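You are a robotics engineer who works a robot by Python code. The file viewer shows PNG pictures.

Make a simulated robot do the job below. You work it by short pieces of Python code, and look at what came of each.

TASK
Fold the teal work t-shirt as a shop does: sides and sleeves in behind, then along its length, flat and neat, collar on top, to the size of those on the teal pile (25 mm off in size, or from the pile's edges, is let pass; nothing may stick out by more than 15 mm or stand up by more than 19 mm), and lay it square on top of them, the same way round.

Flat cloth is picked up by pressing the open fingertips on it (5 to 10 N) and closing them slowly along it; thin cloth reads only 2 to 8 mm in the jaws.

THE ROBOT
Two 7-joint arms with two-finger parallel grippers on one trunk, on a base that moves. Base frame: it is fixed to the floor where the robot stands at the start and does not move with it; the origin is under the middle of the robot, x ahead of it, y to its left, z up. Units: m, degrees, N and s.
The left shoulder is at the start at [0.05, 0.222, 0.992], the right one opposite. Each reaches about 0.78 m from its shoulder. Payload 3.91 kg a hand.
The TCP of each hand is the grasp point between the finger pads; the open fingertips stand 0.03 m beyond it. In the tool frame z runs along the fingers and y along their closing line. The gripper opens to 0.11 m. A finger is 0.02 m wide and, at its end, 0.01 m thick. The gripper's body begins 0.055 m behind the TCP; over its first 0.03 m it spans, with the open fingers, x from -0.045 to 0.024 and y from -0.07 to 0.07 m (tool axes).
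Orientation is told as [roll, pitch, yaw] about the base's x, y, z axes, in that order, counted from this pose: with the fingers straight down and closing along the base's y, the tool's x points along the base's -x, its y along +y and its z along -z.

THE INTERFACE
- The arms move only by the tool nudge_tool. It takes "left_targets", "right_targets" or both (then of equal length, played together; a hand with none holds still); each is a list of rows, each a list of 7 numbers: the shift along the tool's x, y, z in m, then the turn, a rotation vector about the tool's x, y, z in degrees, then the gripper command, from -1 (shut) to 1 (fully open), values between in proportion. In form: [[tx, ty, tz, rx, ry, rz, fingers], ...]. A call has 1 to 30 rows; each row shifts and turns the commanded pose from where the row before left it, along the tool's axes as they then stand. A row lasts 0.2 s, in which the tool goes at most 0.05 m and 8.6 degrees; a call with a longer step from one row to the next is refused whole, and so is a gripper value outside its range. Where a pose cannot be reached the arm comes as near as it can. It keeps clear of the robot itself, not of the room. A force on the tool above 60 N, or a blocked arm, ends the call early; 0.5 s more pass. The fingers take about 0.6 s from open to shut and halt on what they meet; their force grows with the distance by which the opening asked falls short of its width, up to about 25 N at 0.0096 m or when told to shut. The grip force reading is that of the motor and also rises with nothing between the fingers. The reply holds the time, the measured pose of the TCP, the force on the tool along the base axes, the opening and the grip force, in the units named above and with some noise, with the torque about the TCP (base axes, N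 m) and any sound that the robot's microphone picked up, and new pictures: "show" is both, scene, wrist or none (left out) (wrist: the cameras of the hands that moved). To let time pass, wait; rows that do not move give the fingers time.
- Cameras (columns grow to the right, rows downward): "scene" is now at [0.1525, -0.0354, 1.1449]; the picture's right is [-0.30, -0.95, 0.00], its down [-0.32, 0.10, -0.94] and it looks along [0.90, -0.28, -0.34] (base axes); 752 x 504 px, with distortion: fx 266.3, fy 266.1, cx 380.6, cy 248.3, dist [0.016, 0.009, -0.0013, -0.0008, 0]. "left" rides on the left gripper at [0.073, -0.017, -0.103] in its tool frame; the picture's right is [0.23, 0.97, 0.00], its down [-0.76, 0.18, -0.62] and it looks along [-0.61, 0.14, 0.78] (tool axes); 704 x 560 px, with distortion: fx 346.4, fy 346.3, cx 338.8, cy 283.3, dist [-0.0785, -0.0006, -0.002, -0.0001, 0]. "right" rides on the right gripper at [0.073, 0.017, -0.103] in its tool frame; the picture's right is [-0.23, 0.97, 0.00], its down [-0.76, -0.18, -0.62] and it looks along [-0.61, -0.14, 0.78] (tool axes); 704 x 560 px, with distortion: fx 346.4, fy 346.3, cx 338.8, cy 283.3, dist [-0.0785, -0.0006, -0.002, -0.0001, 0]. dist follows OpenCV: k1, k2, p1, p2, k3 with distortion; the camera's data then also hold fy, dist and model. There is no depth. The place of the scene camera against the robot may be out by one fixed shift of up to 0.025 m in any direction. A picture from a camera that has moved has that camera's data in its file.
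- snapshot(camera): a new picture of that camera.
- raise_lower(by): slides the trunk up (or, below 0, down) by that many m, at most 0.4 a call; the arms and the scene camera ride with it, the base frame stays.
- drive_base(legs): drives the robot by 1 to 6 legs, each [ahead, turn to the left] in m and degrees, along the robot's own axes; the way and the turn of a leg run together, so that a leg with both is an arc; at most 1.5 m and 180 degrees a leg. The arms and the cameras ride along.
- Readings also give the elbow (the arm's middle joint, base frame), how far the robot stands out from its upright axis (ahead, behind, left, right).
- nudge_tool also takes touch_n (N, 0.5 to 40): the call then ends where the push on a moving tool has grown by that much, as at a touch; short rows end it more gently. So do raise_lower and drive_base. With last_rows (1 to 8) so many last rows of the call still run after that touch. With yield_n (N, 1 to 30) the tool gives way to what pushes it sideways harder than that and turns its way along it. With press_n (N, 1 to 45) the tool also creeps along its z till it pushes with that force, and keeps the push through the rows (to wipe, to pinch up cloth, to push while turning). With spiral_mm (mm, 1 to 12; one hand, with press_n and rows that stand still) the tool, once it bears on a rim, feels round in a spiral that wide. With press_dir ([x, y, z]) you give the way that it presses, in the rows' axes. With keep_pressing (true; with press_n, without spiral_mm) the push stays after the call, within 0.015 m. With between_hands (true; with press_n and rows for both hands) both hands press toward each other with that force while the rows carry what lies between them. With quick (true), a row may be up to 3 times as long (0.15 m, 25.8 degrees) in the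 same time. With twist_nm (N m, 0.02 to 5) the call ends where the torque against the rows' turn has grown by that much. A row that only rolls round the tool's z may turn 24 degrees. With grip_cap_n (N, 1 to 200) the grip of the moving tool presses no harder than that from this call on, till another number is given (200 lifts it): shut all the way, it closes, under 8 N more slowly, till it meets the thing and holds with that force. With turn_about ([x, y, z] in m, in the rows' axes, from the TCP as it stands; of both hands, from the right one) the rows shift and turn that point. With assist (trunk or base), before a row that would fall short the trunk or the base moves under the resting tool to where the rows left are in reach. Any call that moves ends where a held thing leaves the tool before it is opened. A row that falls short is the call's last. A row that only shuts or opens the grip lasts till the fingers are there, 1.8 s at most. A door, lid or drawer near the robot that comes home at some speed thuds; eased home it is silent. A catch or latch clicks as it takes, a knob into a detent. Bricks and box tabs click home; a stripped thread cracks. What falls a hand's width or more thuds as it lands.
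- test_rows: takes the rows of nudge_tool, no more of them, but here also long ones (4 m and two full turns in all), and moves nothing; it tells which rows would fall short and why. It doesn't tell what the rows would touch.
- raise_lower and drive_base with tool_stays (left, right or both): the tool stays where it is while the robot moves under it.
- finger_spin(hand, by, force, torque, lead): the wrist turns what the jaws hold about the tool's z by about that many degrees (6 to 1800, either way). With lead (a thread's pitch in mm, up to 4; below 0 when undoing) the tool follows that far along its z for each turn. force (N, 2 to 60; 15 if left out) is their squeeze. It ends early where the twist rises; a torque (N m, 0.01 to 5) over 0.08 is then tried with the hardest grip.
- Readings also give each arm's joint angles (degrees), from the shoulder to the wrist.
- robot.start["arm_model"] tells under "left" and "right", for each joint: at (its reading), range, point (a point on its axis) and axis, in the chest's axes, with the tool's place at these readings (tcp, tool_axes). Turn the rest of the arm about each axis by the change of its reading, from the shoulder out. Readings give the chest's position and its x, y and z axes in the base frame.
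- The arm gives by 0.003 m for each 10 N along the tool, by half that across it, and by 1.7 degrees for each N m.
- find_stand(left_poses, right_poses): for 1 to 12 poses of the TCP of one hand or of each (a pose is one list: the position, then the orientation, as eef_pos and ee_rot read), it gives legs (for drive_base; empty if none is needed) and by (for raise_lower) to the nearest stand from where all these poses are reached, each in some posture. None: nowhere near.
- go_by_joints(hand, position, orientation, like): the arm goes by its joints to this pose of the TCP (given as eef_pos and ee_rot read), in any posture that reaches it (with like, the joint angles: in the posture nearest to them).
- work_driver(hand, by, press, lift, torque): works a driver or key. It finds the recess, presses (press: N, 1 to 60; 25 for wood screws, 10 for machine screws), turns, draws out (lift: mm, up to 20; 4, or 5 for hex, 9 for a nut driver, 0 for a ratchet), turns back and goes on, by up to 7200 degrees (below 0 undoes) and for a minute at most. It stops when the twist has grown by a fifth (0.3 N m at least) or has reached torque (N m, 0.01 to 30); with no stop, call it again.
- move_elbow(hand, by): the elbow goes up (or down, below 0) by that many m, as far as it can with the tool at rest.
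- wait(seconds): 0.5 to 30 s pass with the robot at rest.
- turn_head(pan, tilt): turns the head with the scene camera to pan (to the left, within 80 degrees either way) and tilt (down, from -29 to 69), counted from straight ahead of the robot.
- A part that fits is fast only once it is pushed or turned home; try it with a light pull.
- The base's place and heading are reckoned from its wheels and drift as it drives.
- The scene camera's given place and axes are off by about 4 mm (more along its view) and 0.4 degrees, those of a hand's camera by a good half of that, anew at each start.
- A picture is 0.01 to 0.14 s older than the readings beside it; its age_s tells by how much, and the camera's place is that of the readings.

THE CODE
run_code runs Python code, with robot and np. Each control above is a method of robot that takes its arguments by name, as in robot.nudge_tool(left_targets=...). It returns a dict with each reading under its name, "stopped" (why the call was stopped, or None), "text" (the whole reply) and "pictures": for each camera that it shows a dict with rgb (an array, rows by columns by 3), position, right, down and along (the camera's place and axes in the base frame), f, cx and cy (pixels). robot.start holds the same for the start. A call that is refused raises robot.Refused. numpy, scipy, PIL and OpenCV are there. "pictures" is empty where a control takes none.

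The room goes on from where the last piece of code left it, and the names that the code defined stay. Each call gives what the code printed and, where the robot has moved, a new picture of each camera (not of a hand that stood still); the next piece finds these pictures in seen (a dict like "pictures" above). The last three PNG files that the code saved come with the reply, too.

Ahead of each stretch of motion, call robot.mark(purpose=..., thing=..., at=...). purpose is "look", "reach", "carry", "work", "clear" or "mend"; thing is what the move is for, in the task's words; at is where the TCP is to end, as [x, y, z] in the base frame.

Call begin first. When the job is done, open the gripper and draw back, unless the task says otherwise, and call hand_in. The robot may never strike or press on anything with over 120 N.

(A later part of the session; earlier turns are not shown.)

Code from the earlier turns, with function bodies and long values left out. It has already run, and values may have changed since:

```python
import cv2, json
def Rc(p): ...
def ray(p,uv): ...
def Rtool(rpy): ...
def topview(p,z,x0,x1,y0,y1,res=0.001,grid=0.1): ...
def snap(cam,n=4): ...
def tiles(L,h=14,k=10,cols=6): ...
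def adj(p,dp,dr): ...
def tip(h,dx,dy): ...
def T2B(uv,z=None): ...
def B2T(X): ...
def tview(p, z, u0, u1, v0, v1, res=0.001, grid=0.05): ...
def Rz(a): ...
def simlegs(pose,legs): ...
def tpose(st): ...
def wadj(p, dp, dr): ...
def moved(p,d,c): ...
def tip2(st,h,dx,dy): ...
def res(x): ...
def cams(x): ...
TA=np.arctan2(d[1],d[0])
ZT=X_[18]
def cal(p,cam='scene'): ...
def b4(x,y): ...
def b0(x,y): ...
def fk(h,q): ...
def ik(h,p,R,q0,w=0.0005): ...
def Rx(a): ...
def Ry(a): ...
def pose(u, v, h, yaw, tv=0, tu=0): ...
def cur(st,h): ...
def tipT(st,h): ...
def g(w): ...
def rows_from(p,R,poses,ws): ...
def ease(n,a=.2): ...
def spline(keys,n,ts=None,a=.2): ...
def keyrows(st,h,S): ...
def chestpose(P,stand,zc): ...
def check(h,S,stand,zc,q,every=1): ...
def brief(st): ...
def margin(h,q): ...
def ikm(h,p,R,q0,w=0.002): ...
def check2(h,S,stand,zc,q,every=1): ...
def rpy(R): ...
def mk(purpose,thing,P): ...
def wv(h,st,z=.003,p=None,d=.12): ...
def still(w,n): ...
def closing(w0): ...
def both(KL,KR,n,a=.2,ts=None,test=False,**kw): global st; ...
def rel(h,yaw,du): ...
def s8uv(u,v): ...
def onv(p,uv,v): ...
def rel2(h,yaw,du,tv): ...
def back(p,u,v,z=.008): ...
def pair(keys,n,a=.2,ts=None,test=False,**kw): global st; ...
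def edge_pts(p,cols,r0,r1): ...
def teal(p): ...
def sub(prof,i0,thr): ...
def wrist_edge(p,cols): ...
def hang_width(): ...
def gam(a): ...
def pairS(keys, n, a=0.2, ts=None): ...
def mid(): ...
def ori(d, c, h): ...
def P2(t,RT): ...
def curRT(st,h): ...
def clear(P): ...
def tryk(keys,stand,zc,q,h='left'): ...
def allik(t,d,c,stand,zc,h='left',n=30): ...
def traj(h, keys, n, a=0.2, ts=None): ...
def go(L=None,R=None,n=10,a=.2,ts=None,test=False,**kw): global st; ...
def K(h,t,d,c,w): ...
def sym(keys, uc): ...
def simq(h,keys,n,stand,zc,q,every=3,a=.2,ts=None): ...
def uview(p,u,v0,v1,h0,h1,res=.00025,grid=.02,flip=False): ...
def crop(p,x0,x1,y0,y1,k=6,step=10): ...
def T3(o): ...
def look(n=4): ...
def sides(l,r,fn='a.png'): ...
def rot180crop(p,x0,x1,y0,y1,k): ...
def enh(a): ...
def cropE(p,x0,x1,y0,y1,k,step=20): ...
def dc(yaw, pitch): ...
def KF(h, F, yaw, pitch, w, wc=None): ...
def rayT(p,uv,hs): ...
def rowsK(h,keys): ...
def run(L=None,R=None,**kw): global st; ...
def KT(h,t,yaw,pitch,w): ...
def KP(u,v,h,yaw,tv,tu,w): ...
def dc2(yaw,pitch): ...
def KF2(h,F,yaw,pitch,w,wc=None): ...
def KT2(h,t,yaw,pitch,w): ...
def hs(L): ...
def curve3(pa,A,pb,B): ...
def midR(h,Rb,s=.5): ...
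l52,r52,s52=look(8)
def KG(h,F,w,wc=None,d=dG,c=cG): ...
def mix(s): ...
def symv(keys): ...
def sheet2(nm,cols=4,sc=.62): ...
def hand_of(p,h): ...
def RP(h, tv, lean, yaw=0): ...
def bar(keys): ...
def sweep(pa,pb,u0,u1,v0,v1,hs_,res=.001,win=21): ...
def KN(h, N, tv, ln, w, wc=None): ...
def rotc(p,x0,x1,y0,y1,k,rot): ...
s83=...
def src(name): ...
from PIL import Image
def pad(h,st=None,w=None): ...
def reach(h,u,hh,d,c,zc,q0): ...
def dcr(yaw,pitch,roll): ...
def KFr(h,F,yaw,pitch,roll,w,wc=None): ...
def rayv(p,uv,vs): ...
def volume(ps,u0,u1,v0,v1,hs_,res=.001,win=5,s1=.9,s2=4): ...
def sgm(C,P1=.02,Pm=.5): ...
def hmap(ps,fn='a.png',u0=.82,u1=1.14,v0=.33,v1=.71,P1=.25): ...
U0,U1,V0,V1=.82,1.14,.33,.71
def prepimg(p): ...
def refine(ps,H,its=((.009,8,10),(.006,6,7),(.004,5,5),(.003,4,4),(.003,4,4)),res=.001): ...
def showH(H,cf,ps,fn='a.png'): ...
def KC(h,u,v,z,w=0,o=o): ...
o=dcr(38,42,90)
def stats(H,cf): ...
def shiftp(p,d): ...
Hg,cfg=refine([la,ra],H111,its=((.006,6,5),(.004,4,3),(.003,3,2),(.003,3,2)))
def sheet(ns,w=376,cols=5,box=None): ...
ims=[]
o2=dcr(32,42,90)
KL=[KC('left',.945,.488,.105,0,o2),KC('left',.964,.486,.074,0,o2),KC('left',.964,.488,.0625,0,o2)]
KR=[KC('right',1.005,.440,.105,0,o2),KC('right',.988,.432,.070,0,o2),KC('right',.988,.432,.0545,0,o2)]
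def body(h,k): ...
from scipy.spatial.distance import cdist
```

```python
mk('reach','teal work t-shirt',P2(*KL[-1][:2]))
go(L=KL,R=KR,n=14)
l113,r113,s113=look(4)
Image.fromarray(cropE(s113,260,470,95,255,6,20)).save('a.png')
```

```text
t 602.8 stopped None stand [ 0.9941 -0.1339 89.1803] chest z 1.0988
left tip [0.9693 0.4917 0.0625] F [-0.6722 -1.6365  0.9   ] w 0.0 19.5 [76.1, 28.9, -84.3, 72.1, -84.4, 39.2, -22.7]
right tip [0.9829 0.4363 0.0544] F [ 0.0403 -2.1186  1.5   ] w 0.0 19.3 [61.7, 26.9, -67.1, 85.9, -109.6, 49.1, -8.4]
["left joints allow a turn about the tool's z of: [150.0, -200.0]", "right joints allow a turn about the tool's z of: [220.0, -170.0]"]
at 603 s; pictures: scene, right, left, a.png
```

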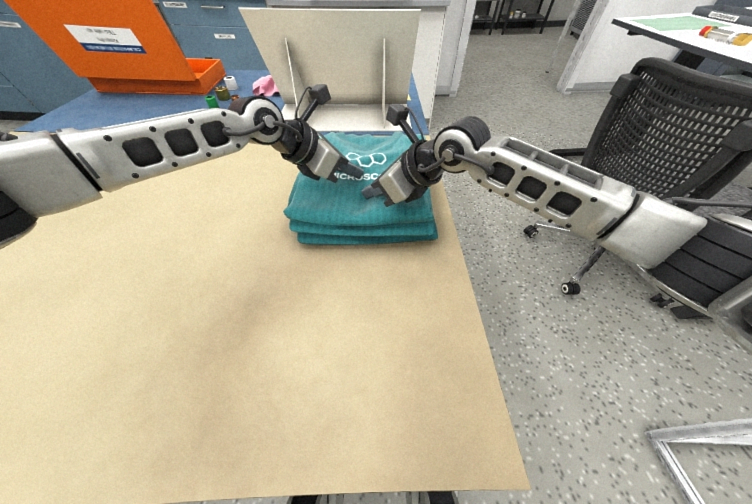

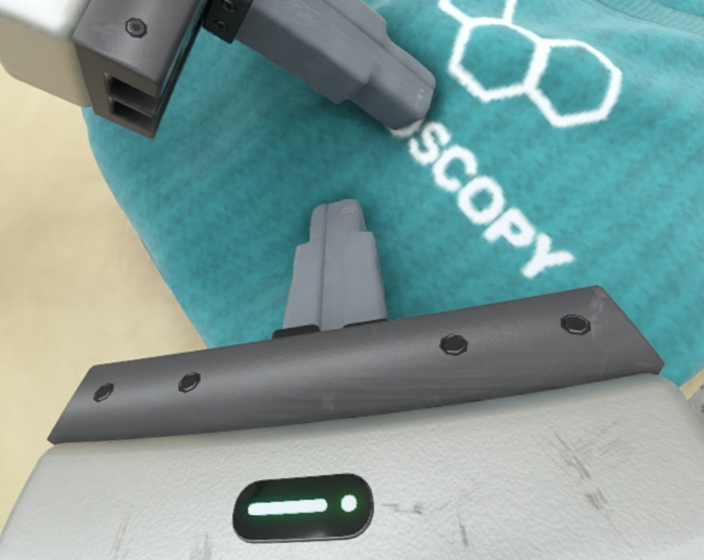

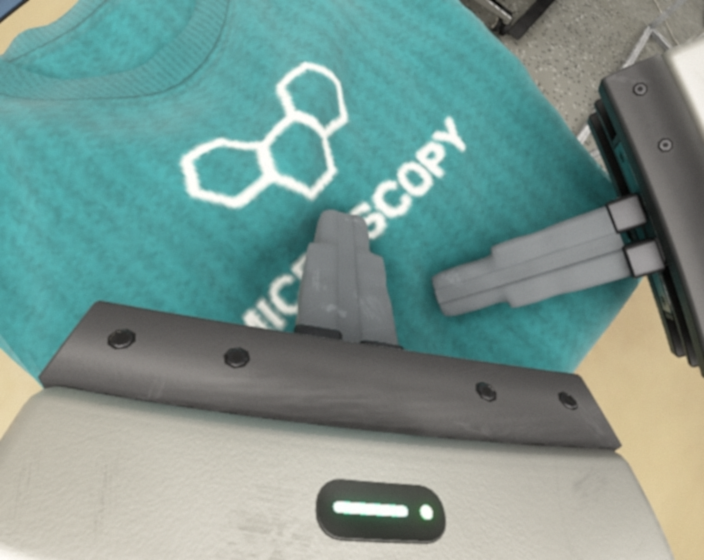

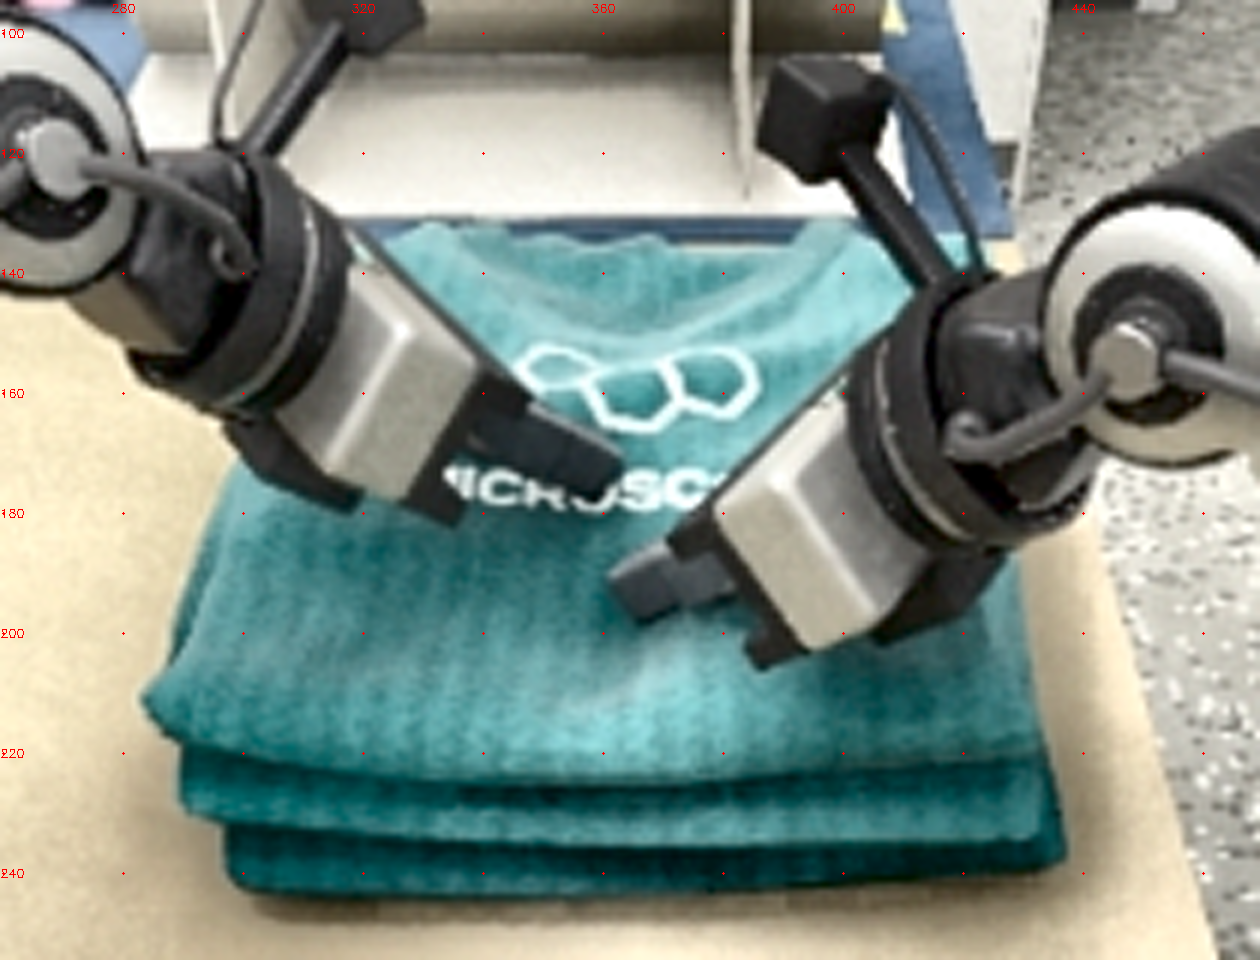

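```python
k=KC('left',.967,.540,.0625,0,o2); kr=KC('right',.988,.432,.0512,0,o2)
mk('work','teal work t-shirt',P2(*k[:2]))
go(L=[KC('left',.964,.490,.0625,0,o2),k],R=[kr,kr],n=14,ts=[0,.2,1])
l114,r114,s114=look(4)
Image.fromarray(cropE(s114,260,470,95,255,6,20)).save('a.png')
```

```text
t 606.2 stopped None stand [ 0.9941 -0.1339 89.1803] chest z 1.0987
left tip [0.973  0.5437 0.0621] F [-0.2435 -3.0774  3.1   ] w 0.0 19.7 [75.7, 17.8, -78.7, 49.3, -76.4, 45.1, -39.2]
right tip [0.9826 0.4365 0.0524] F [1.7462 0.7554 4.8   ] w 0.0 19.8 [61.2, 27.0, -67.0, 85.9, -109.7, 48.3, -8.7]
["left joints allow a turn about the tool's z of: [130.0, -220.0]", "right joints allow a turn about the tool's z of: [220.0, -170.0]"]
at 606 s; pictures: scene, left, a.png
```

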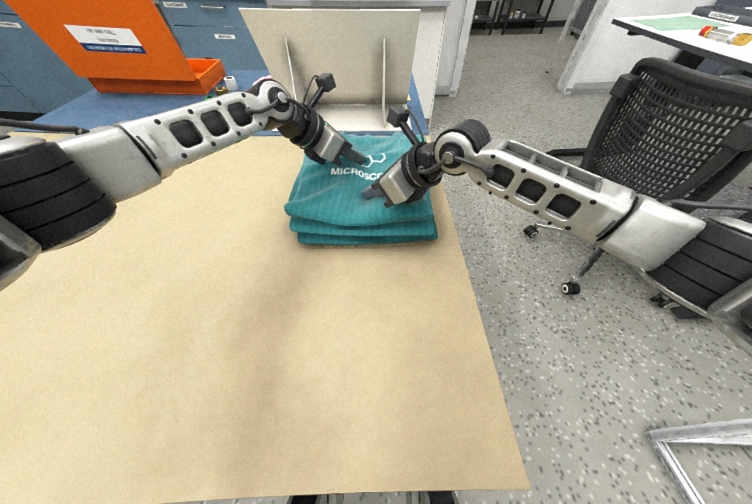

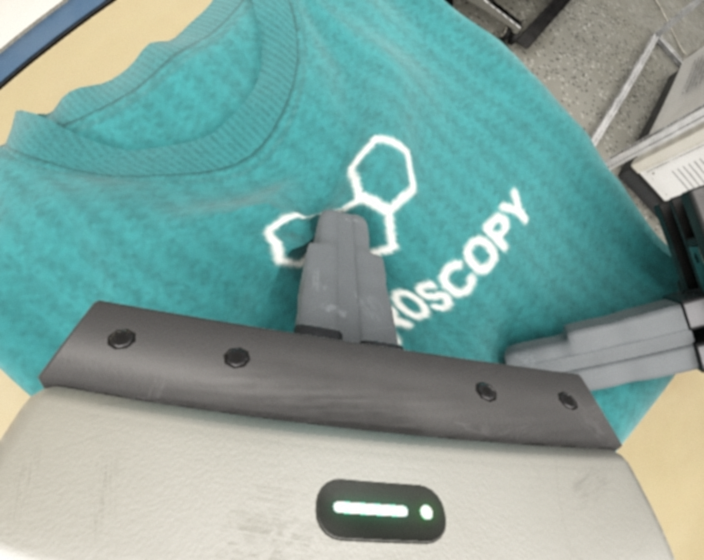

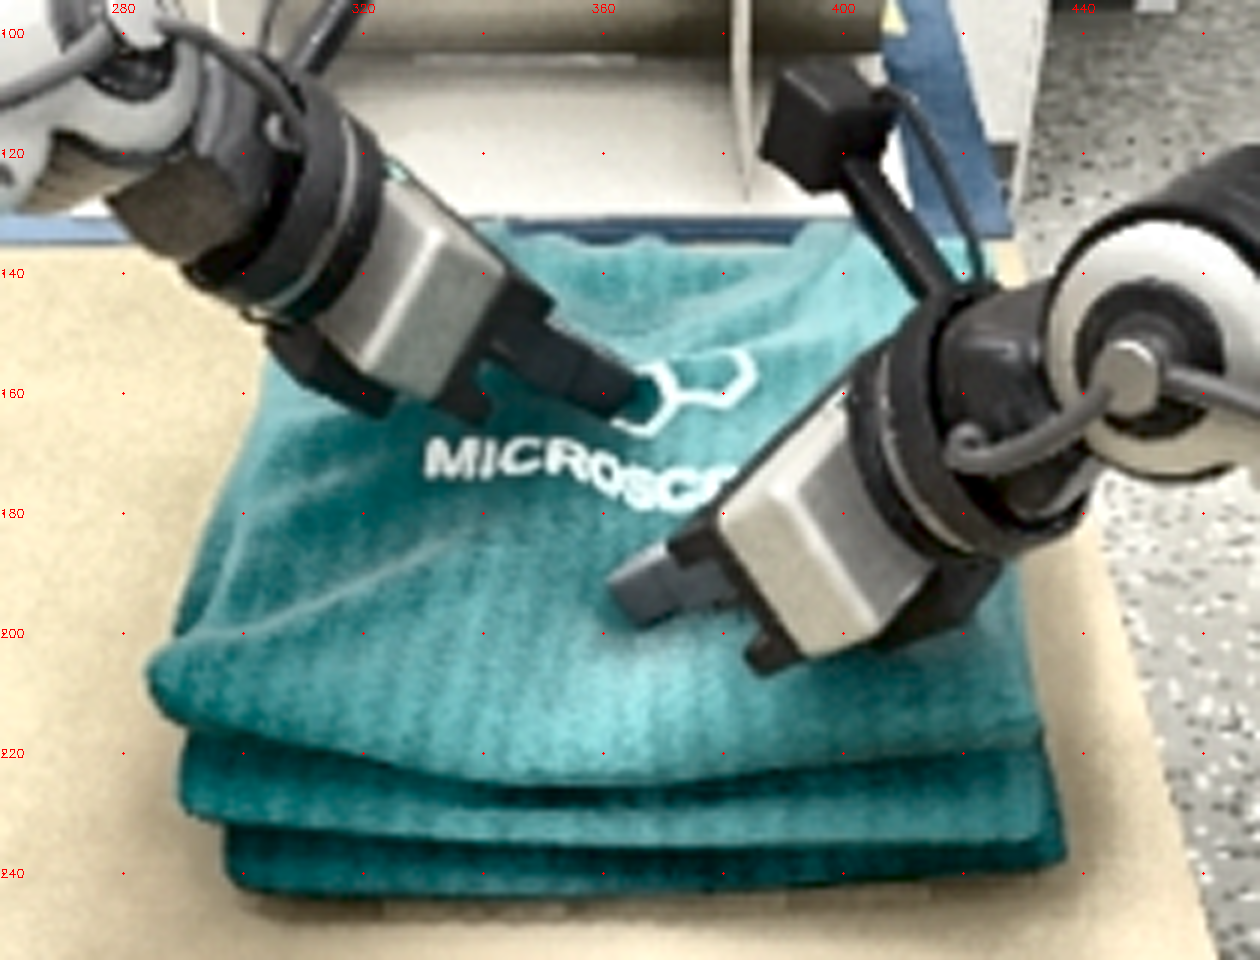

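```python
k=KC('left',.970,.578,.063,0,o2)
mk('work','teal work t-shirt',P2(*k[:2]))
print(go(L=[k],n=9,test=True))
go(L=[k],n=9)
l115,r115,s115=look(3)
Image.fromarray(cropE(s115,260,470,95,255,6,20)).save('a.png')
```

```text
left_targets max step 0.005 0.0
every row is in reach
t 609.2 stopped None stand [ 0.9941 -0.1339 89.1803] chest z 1.1035
left tip [0.9758 0.5816 0.0633] F [-1.398  -1.6928  1.2   ] w 0.0 20.0 [78.5, -1.9, -61.1, 9.3, -78.8, 54.6, -63.5]
right tip [0.9827 0.4363 0.0522] F [2.9274 0.4475 5.8   ] w 0.0 19.7 [60.8, 26.9, -67.1, 85.6, -109.7, 47.8, -9.1]
["left joints allow a turn about the tool's z of: [0.0, 0.0]"]
at 609 s; pictures: scene, left, a.png
```

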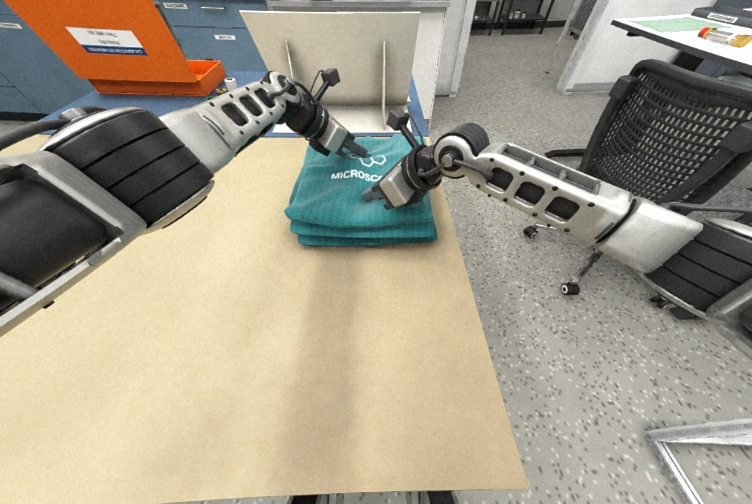

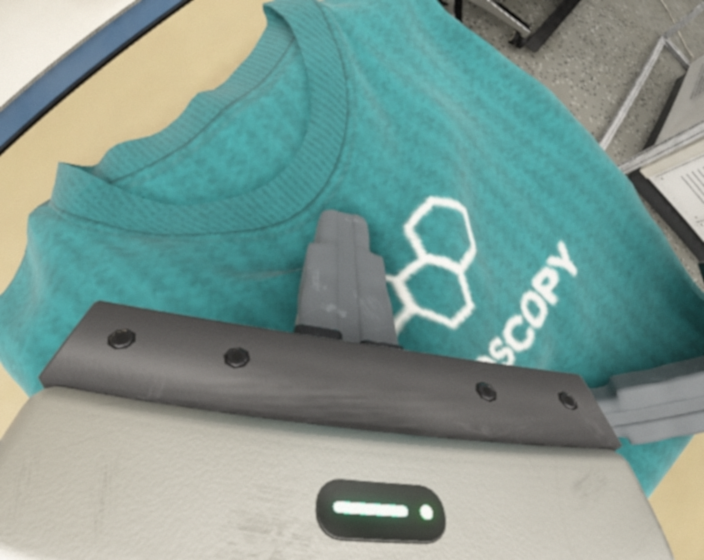

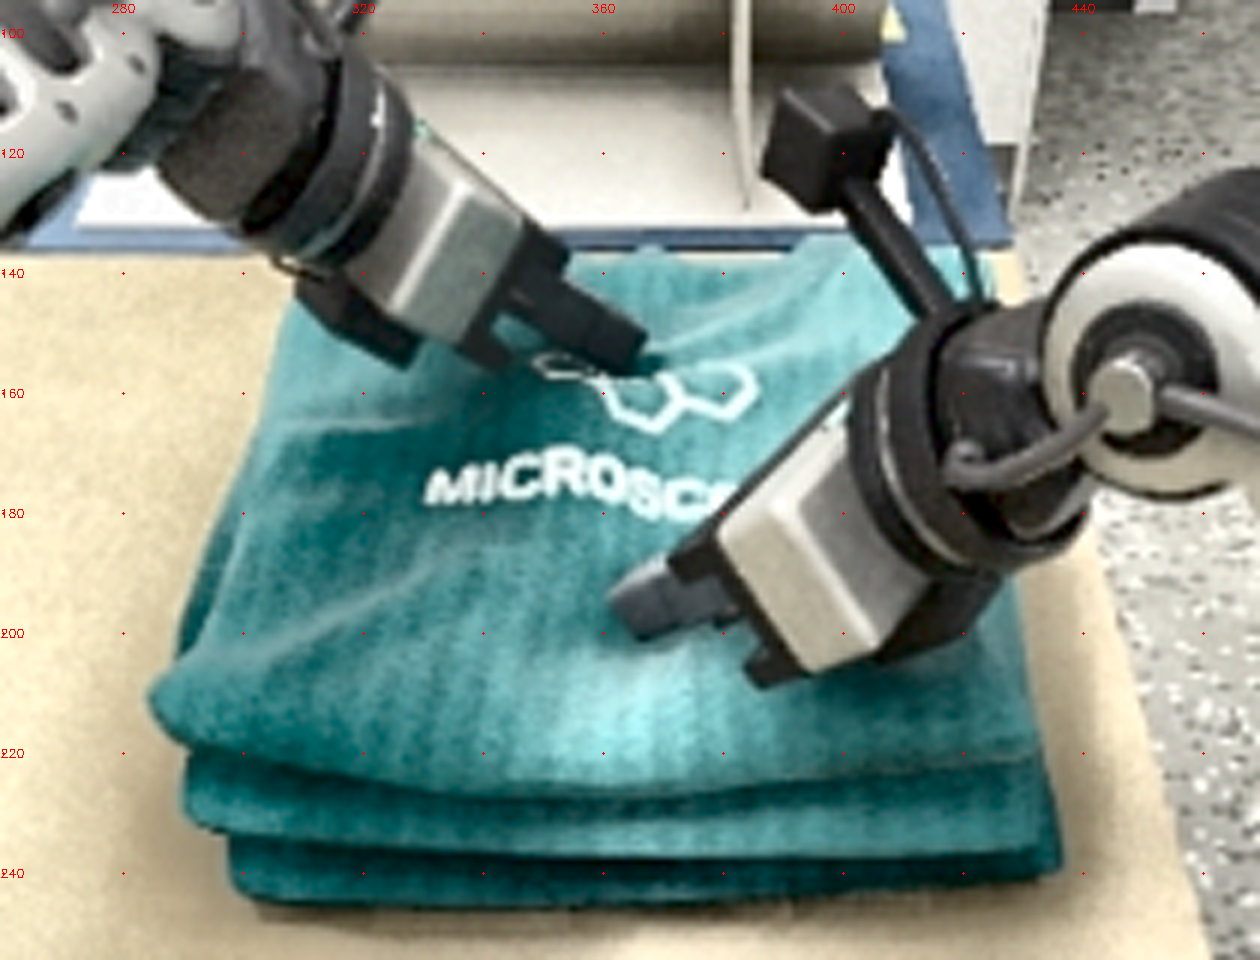

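```python
KL=[KC('left',.958,.568,.085,0,o2),KC('left',.858,.51,.133,0,o)]
KR=[KC('right',.990,.432,.082,0,o2),KC('right',1.09,.49,.134,0,o)]
t=go(L=KL,R=KR,n=12,test=True); print(t)
if 'every row' in t:
    mk('clear','teal work t-shirt',P2(*KL[-1][:2]))
    go(L=KL,R=KR,n=12)
    l116,r116,s116=look(8)
def align(l,r,H):
    # choose the offset along v between the two hand cameras that matches best
    best=None; ev=Rz(np.degrees(TA))@np.array([0,1.,0])
    for dv in (-.0006,0,.0006,.0012,.0018,.0024):
        Hh,cf=refine([shiftp(l,ev*dv),shiftp(r,-ev*dv)],H,its=((.006,6,5),(.003,4,3)))
        sc=cf[100:330,70:230].mean()
        if best is None or sc>best[0]: best=(sc,dv)
    dv=best[1]; ps=[shiftp(l,ev*dv),shiftp(r,-ev*dv)]
    Hh,cf=refine(ps,H,its=((.009,8,7),(.006,6,5),(.004,4,3),(.003,3,2),(.003,3,2))); print('dv',best)
    return Hh,cf,ps
def table(H):
    print('     ',[float(round(u,2)) for u in np.arange(.91,1.035,.01)])
    for v in np.arange(.61,.475,-.01):
        print('%.2f'%v,[int(round(1000*H[int((V1-v)/.001),int((u-U0)/.001)])) for u in np.arange(.91,1.035,.01)])
H116,cf116,ps=align(l116,r116,Hg); stats(H116,cf116); table(H116); showH(H116,cf116,ps)
Image.fromarray(cropE(s116,260,470,95,255,7,20)).save('b.png')
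```

```text
left_targets max step 0.016 0.7
right_targets max step 0.021 0.7
every row is in reach
t 612.8 stopped None stand [ 0.9941 -0.1339 89.1803] chest z 1.1035
left tip [0.8632 0.5142 0.1322] F [ 0.3108 -1.6981  2.2   ] w 0.0 20.0 [72.6, 38.0, -64.8, 72.7, -88.3, 54.5, -25.8]
right tip [1.0843 0.4939 0.133 ] F [ 0.1474 -1.5454  1.1   ] w 0.0 19.5 [69.0, 33.4, -59.8, 78.0, -97.8, 57.4, -17.5]
["left joints allow a turn about the tool's z of: [140.0, -200.0]", "right joints allow a turn about the tool's z of: [190.0, -150.0]"]
dv (np.float32(0.64901936), 0.0018)
median 0.0572 max 0.0737 at 0.954 0.531
      [0.91, 0.92, 0.93, 0.94, 0.95, 0.96, 0.97, 0.98, 0.99, 1.0, 1.01, 1.02, 1.03]
0.61 [60, 56, 51, 54, 51, 49, 47, 47, 52, 53, 54, 56, 57]
0.60 [59, 64, 60, 56, 52, 50, 49, 50, 52, 54, 56, 59, 57]
0.59 [64, 66, 66, 64, 61, 53, 53, 54, 56, 57, 59, 58, 56]
0.58 [60, 64, 66, 65, 63, 60, 55, 55, 56, 58, 58, 57, 57]
0.57 [59, 62, 65, 66, 65, 60, 56, 54, 55, 57, 58, 59, 61]
0.56 [58, 63, 66, 69, 68, 62, 59, 60, 62, 63, 63, 64, 64]
0.55 [59, 63, 69, 71, 71, 65, 64, 65, 66, 66, 66, 65, 63]
0.54 [58, 59, 69, 72, 73, 69, 70, 69, 69, 69, 65, 62, 60]
0.53 [51, 64, 72, 73, 73, 73, 72, 71, 68, 67, 63, 60, 56]
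0.52 [67, 68, 68, 72, 72, 73, 71, 70, 66, 65, 62, 57, 55]
0.51 [58, 68, 65, 68, 70, 70, 69, 68, 65, 62, 59, 57, 55]
0.50 [55, 64, 61, 63, 63, 67, 65, 64, 62, 61, 59, 56, 54]
0.49 [54, 55, 56, 59, 60, 63, 63, 63, 61, 59, 58, 55, 63]
0.48 [54, 55, 56, 58, 61, 62, 61, 59, 63, 58, 58, 55, 54]
at 613 s; pictures: scene, right, left, a.png, b.png
```

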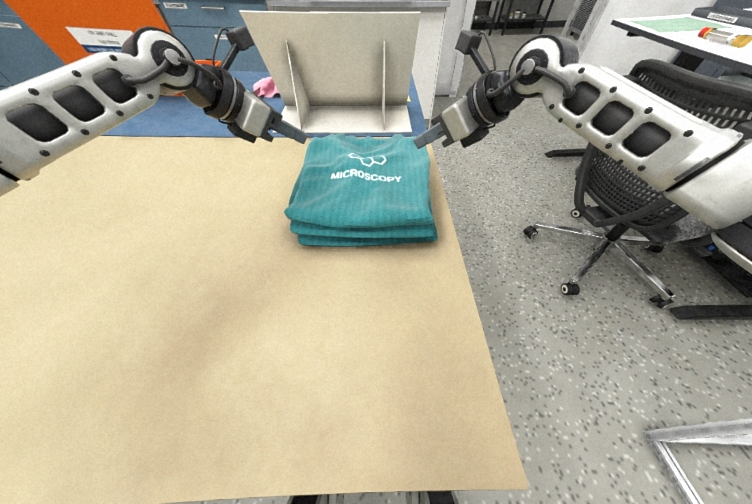

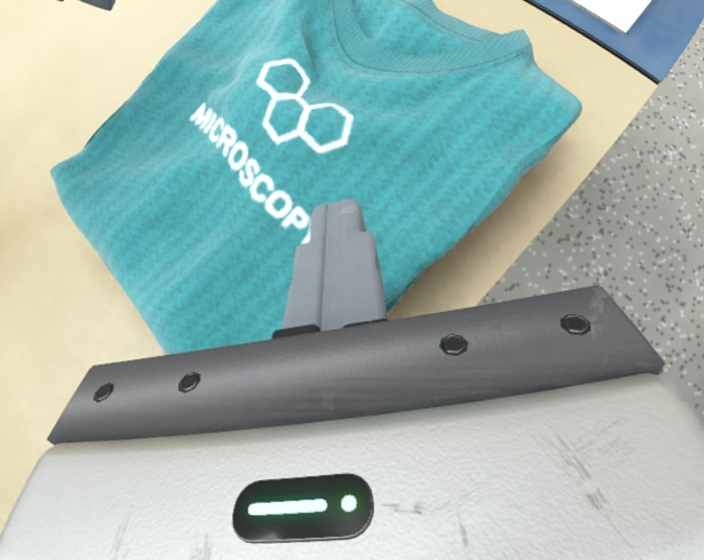

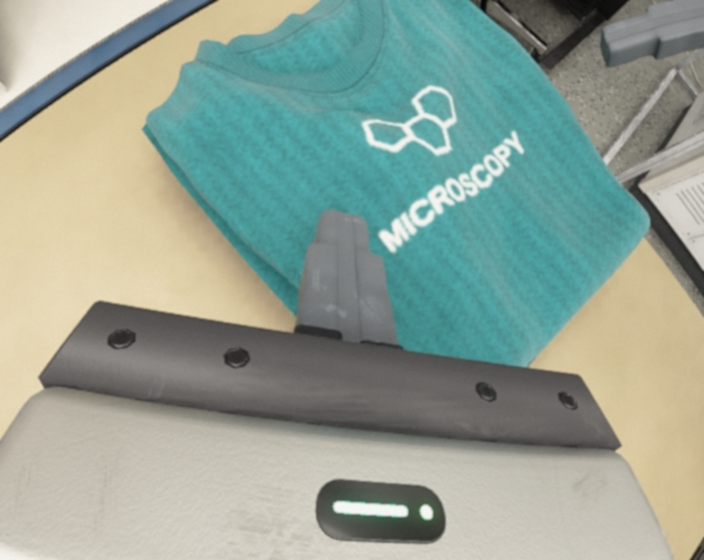

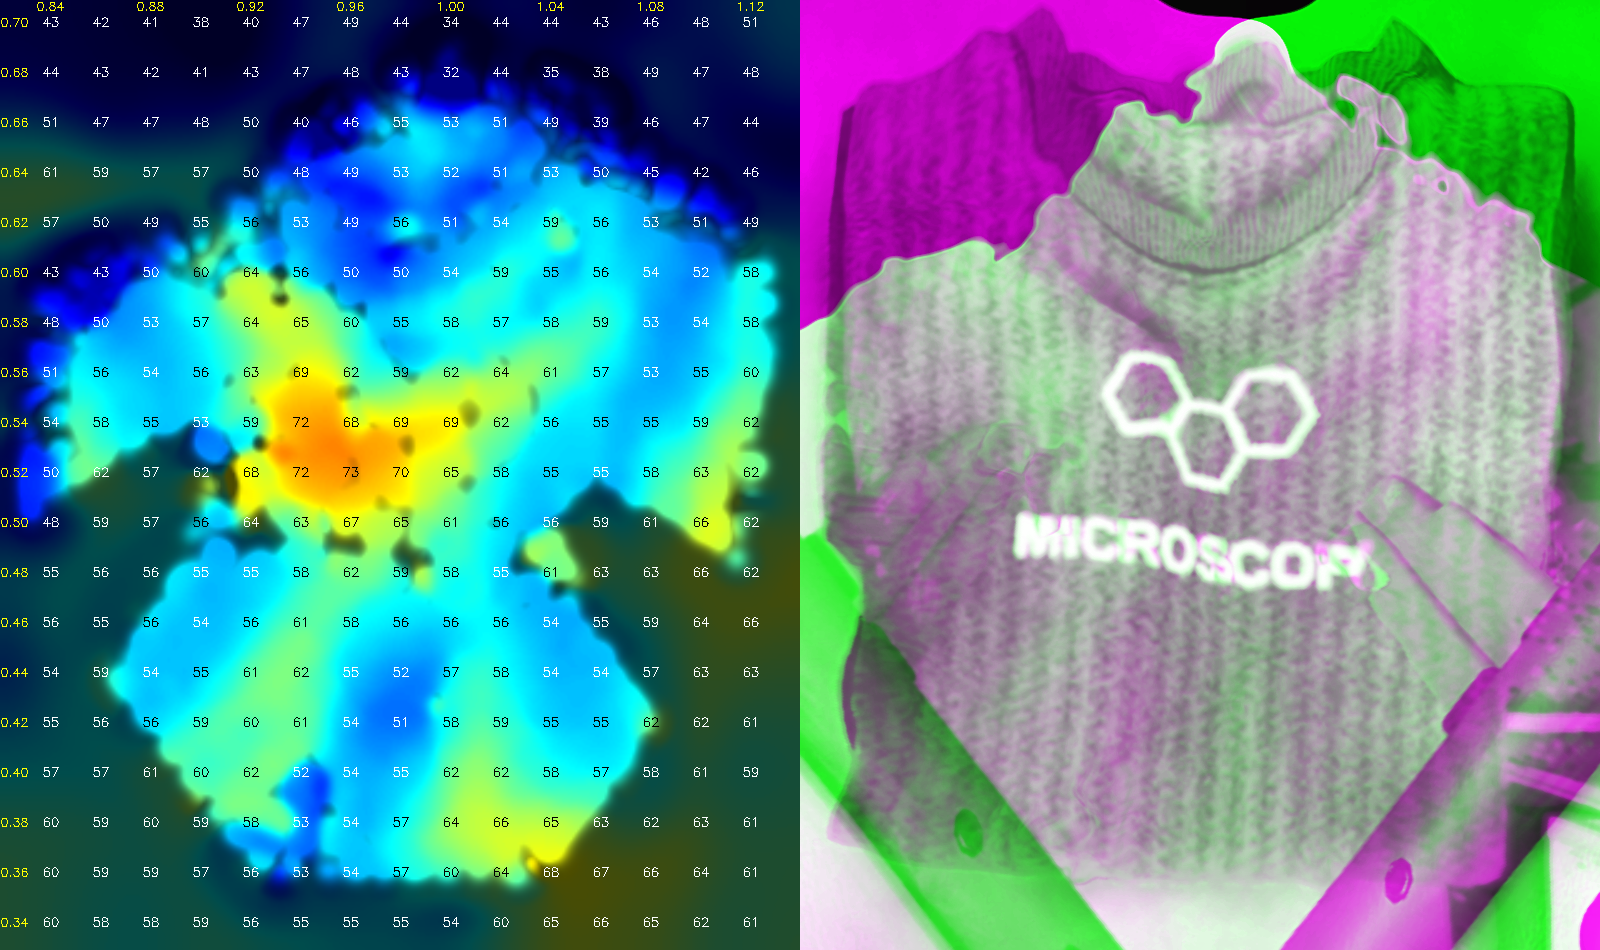

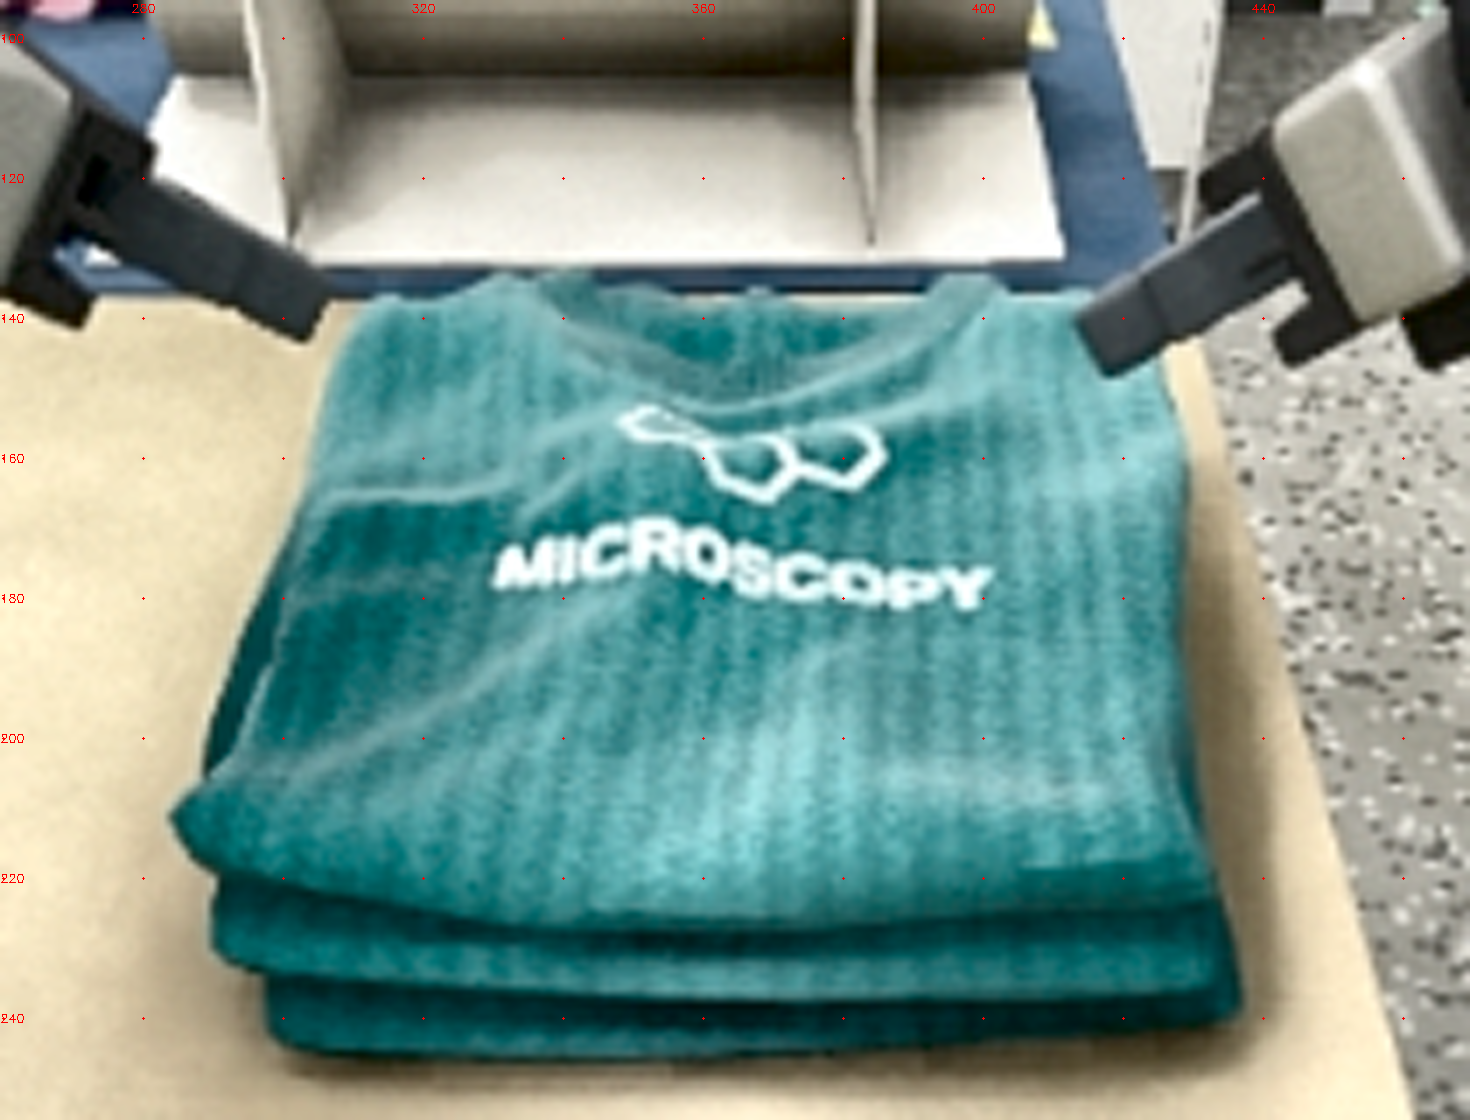

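```python
Image.fromarray(cropE(s116,276,326,140,240,12,5)).save('a.png')
Image.fromarray(np.hstack([cropE(l116,130,320,100,340,4,10),cropE(r116,40,230,0,240,4,10)])).save('b.png')
```

```text
at 613 s; pictures: a.png, b.png
```

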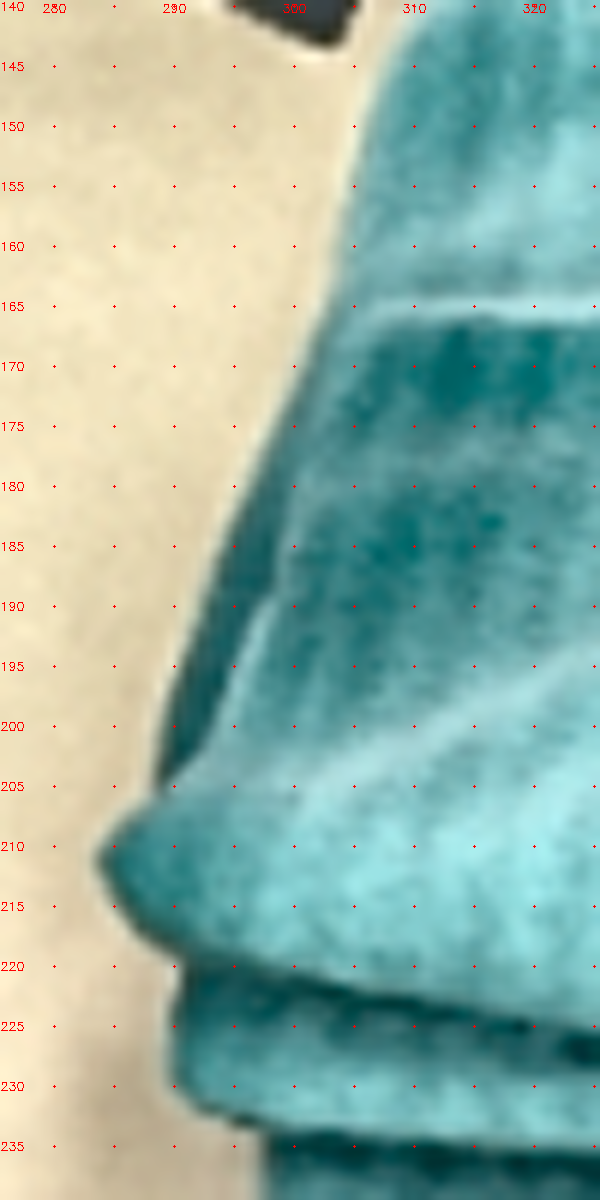

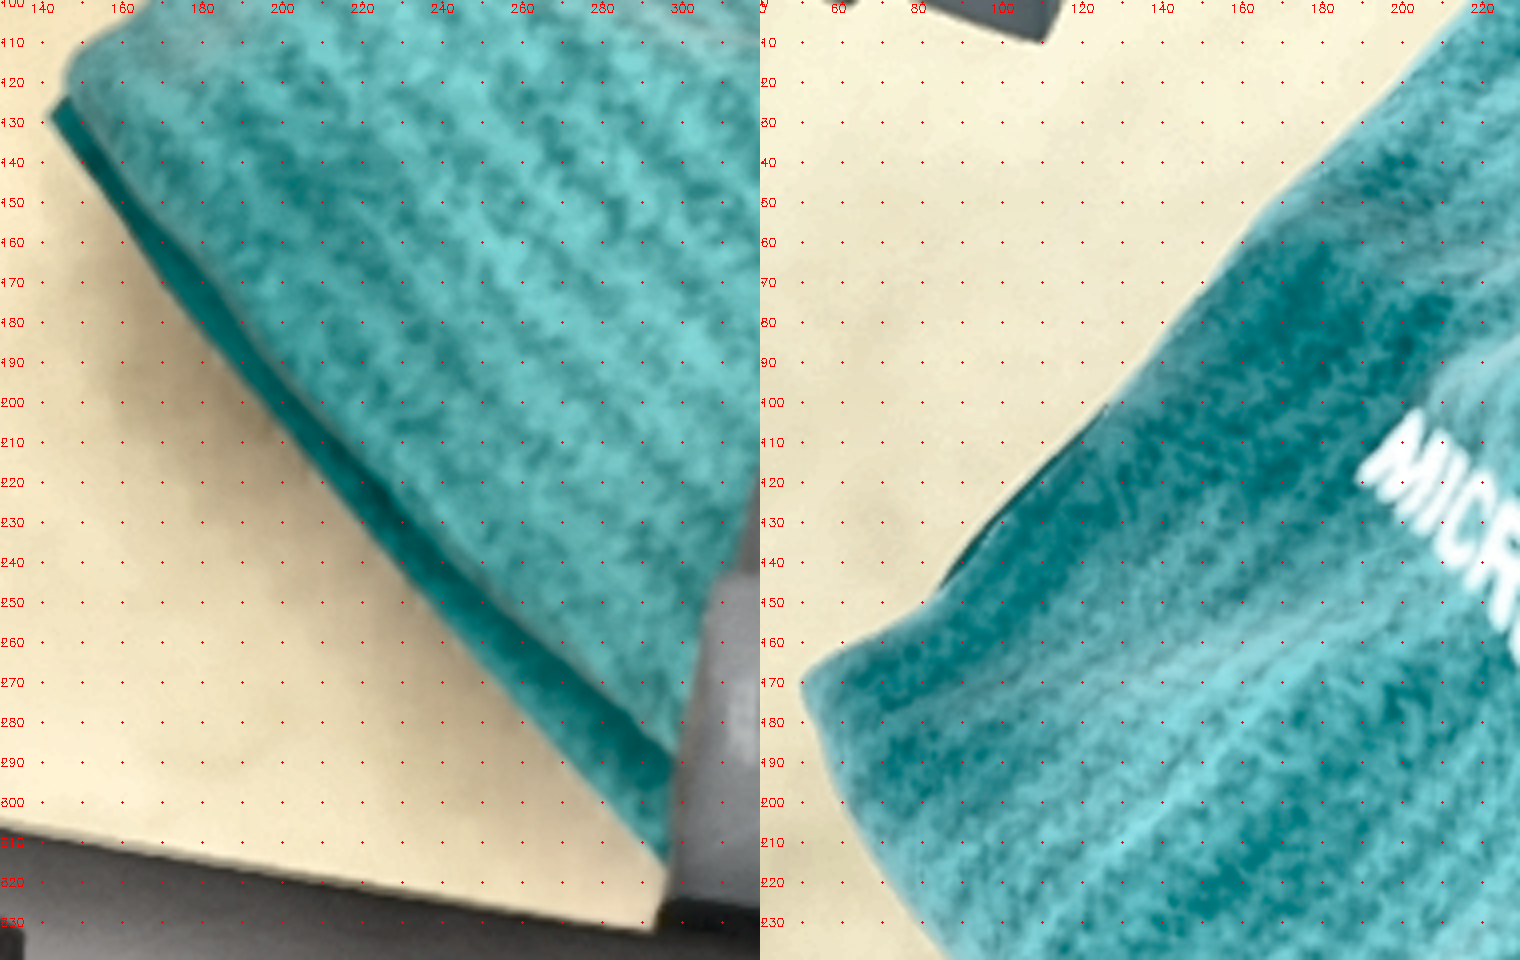

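```python
def onh(p,uv,h):
    r=ray(p,[uv])[0]; o_=np.array(p['position']); X=o_+r*((ZT+h-o_[2])/r[2]); return np.round(B2T(X)[:2],4)
print('left cam at',np.round(B2T(np.array(l116['position']))-[0,0,ZT],3),'scene at',np.round(B2T(np.array(s116['position']))-[0,0,ZT],3))
for nm,p,pts,h in (('low/left',l116,[(143,129),(170,170),(200,205),(240,250),(270,285),(296,315)],.043),('top/left',l116,[(147,124),(175,160),(205,198),(250,244),(280,273),(297,290)],.056),
                   ('low/scene',s116,[(300,172),(297,178),(294,185),(291.5,192),(289.5,198),(288.3,204)],.046),('top/scene',s116,[(301.5,172),(299.8,180),(298.3,188),(295.5,193),(293.3,200),(290,204),(283.6,211)],.058)):
    print(nm,[tuple(onh(p,q,h).tolist()) for q in pts])
```

```text
left cam at [0.813 0.496 0.276] scene at [1.005 0.01  0.392]
low/left [(0.838, 0.6676), (0.8331, 0.631), (0.8325, 0.5983), (0.8322, 0.557), (0.8313, 0.5259), (0.8306, 0.4994)]
top/left [(0.8407, 0.6593), (0.8387, 0.627), (0.8367, 0.5943), (0.8384, 0.5525), (0.8401, 0.5259), (0.8407, 0.5106)]
low/scene [(0.8334, 0.5278), (0.8309, 0.5054), (0.8292, 0.4805), (0.8286, 0.4569), (0.8284, 0.4377), (0.8298, 0.4193)]
top/scene [(0.8426, 0.5099), (0.844, 0.4811), (0.8458, 0.4542), (0.8432, 0.4382), (0.843, 0.4168), (0.8391, 0.4051), (0.8313, 0.3854)]
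at 613 s; pictures: none, as the robot has not moved
```

```python
KL=[KC('left',.868,.458,.10,0,o),KC('left',.872,.448,.074,0,o),KC('left',.872,.448,.066,0,o),KC('left',.872,.448,.0562,0,o)]
KR=[KC('right',.975,.526,.108,0,o),KC('right',.956,.530,.082,0,o),KC('right',.956,.530,.0595,0,o),KC('right',.956,.530,.0595,0,o)]
ts=[0,.42,.62,.85,1]
t=go(L=KL,R=KR,n=16,ts=ts,test=True); print(t)
print([cdist(body('left',a),body('right',b)).min().round(3) for a,b in zip(KL,KR)])
if 'every row' in t:
    mk('reach','teal work t-shirt',P2(*KL[-1][:2]))
    go(L=KL,R=KR,n=16,ts=ts)
    k=KC('left',.858,.449,.0562,0,o)
    mk('work','teal work t-shirt',P2(*k[:2]))
    go(L=[k],n=6)
    l117,r117,s117=look(3)
    Image.fromarray(cropE(s117,260,470,95,255,6,20)).save('a.png')
```

```text
left_targets max step 0.012 0.0
right_targets max step 0.025 0.1
every row is in reach
[np.float64(0.1), np.float64(0.09), np.float64(0.081), np.float64(0.087)]
t 616.2 stopped None stand [ 0.9941 -0.1339 89.1803] chest z 1.1034
left tip [0.8777 0.4518 0.057 ] F [-0.9481 -0.0322  2.6   ] w 0.0 19.2 [63.1, 45.8, -70.2, 89.8, -96.9, 42.7, -15.6]
right tip [0.9501 0.5347 0.0619] F [1.7918 0.3456 6.3   ] w 0.0 19.9 [68.9, 7.9, -65.5, 51.3, -104.5, 46.1, -20.4]
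["left joints allow a turn about the tool's z of: [150.0, -190.0]", "right joints allow a turn about the tool's z of: [200.0, -150.0]"]
t 618.2 stopped None stand [ 0.9941 -0.1339 89.1803] chest z 1.1034
left tip [0.8634 0.4531 0.056 ] F [ 0.8143 -1.6177  2.4   ] w 0.0 19.8 [62.7, 47.1, -69.4, 88.9, -94.2, 43.3, -18.8]
right tip [0.9501 0.5347 0.0619] F [1.6981 0.3108 6.4   ] w 0.0 19.7 [68.9, 7.9, -65.5, 51.3, -104.5, 46.1, -20.4]
["left joints allow a turn about the tool's z of: [150.0, -190.0]"]
at 618 s; pictures: scene, right, left, a.png
```

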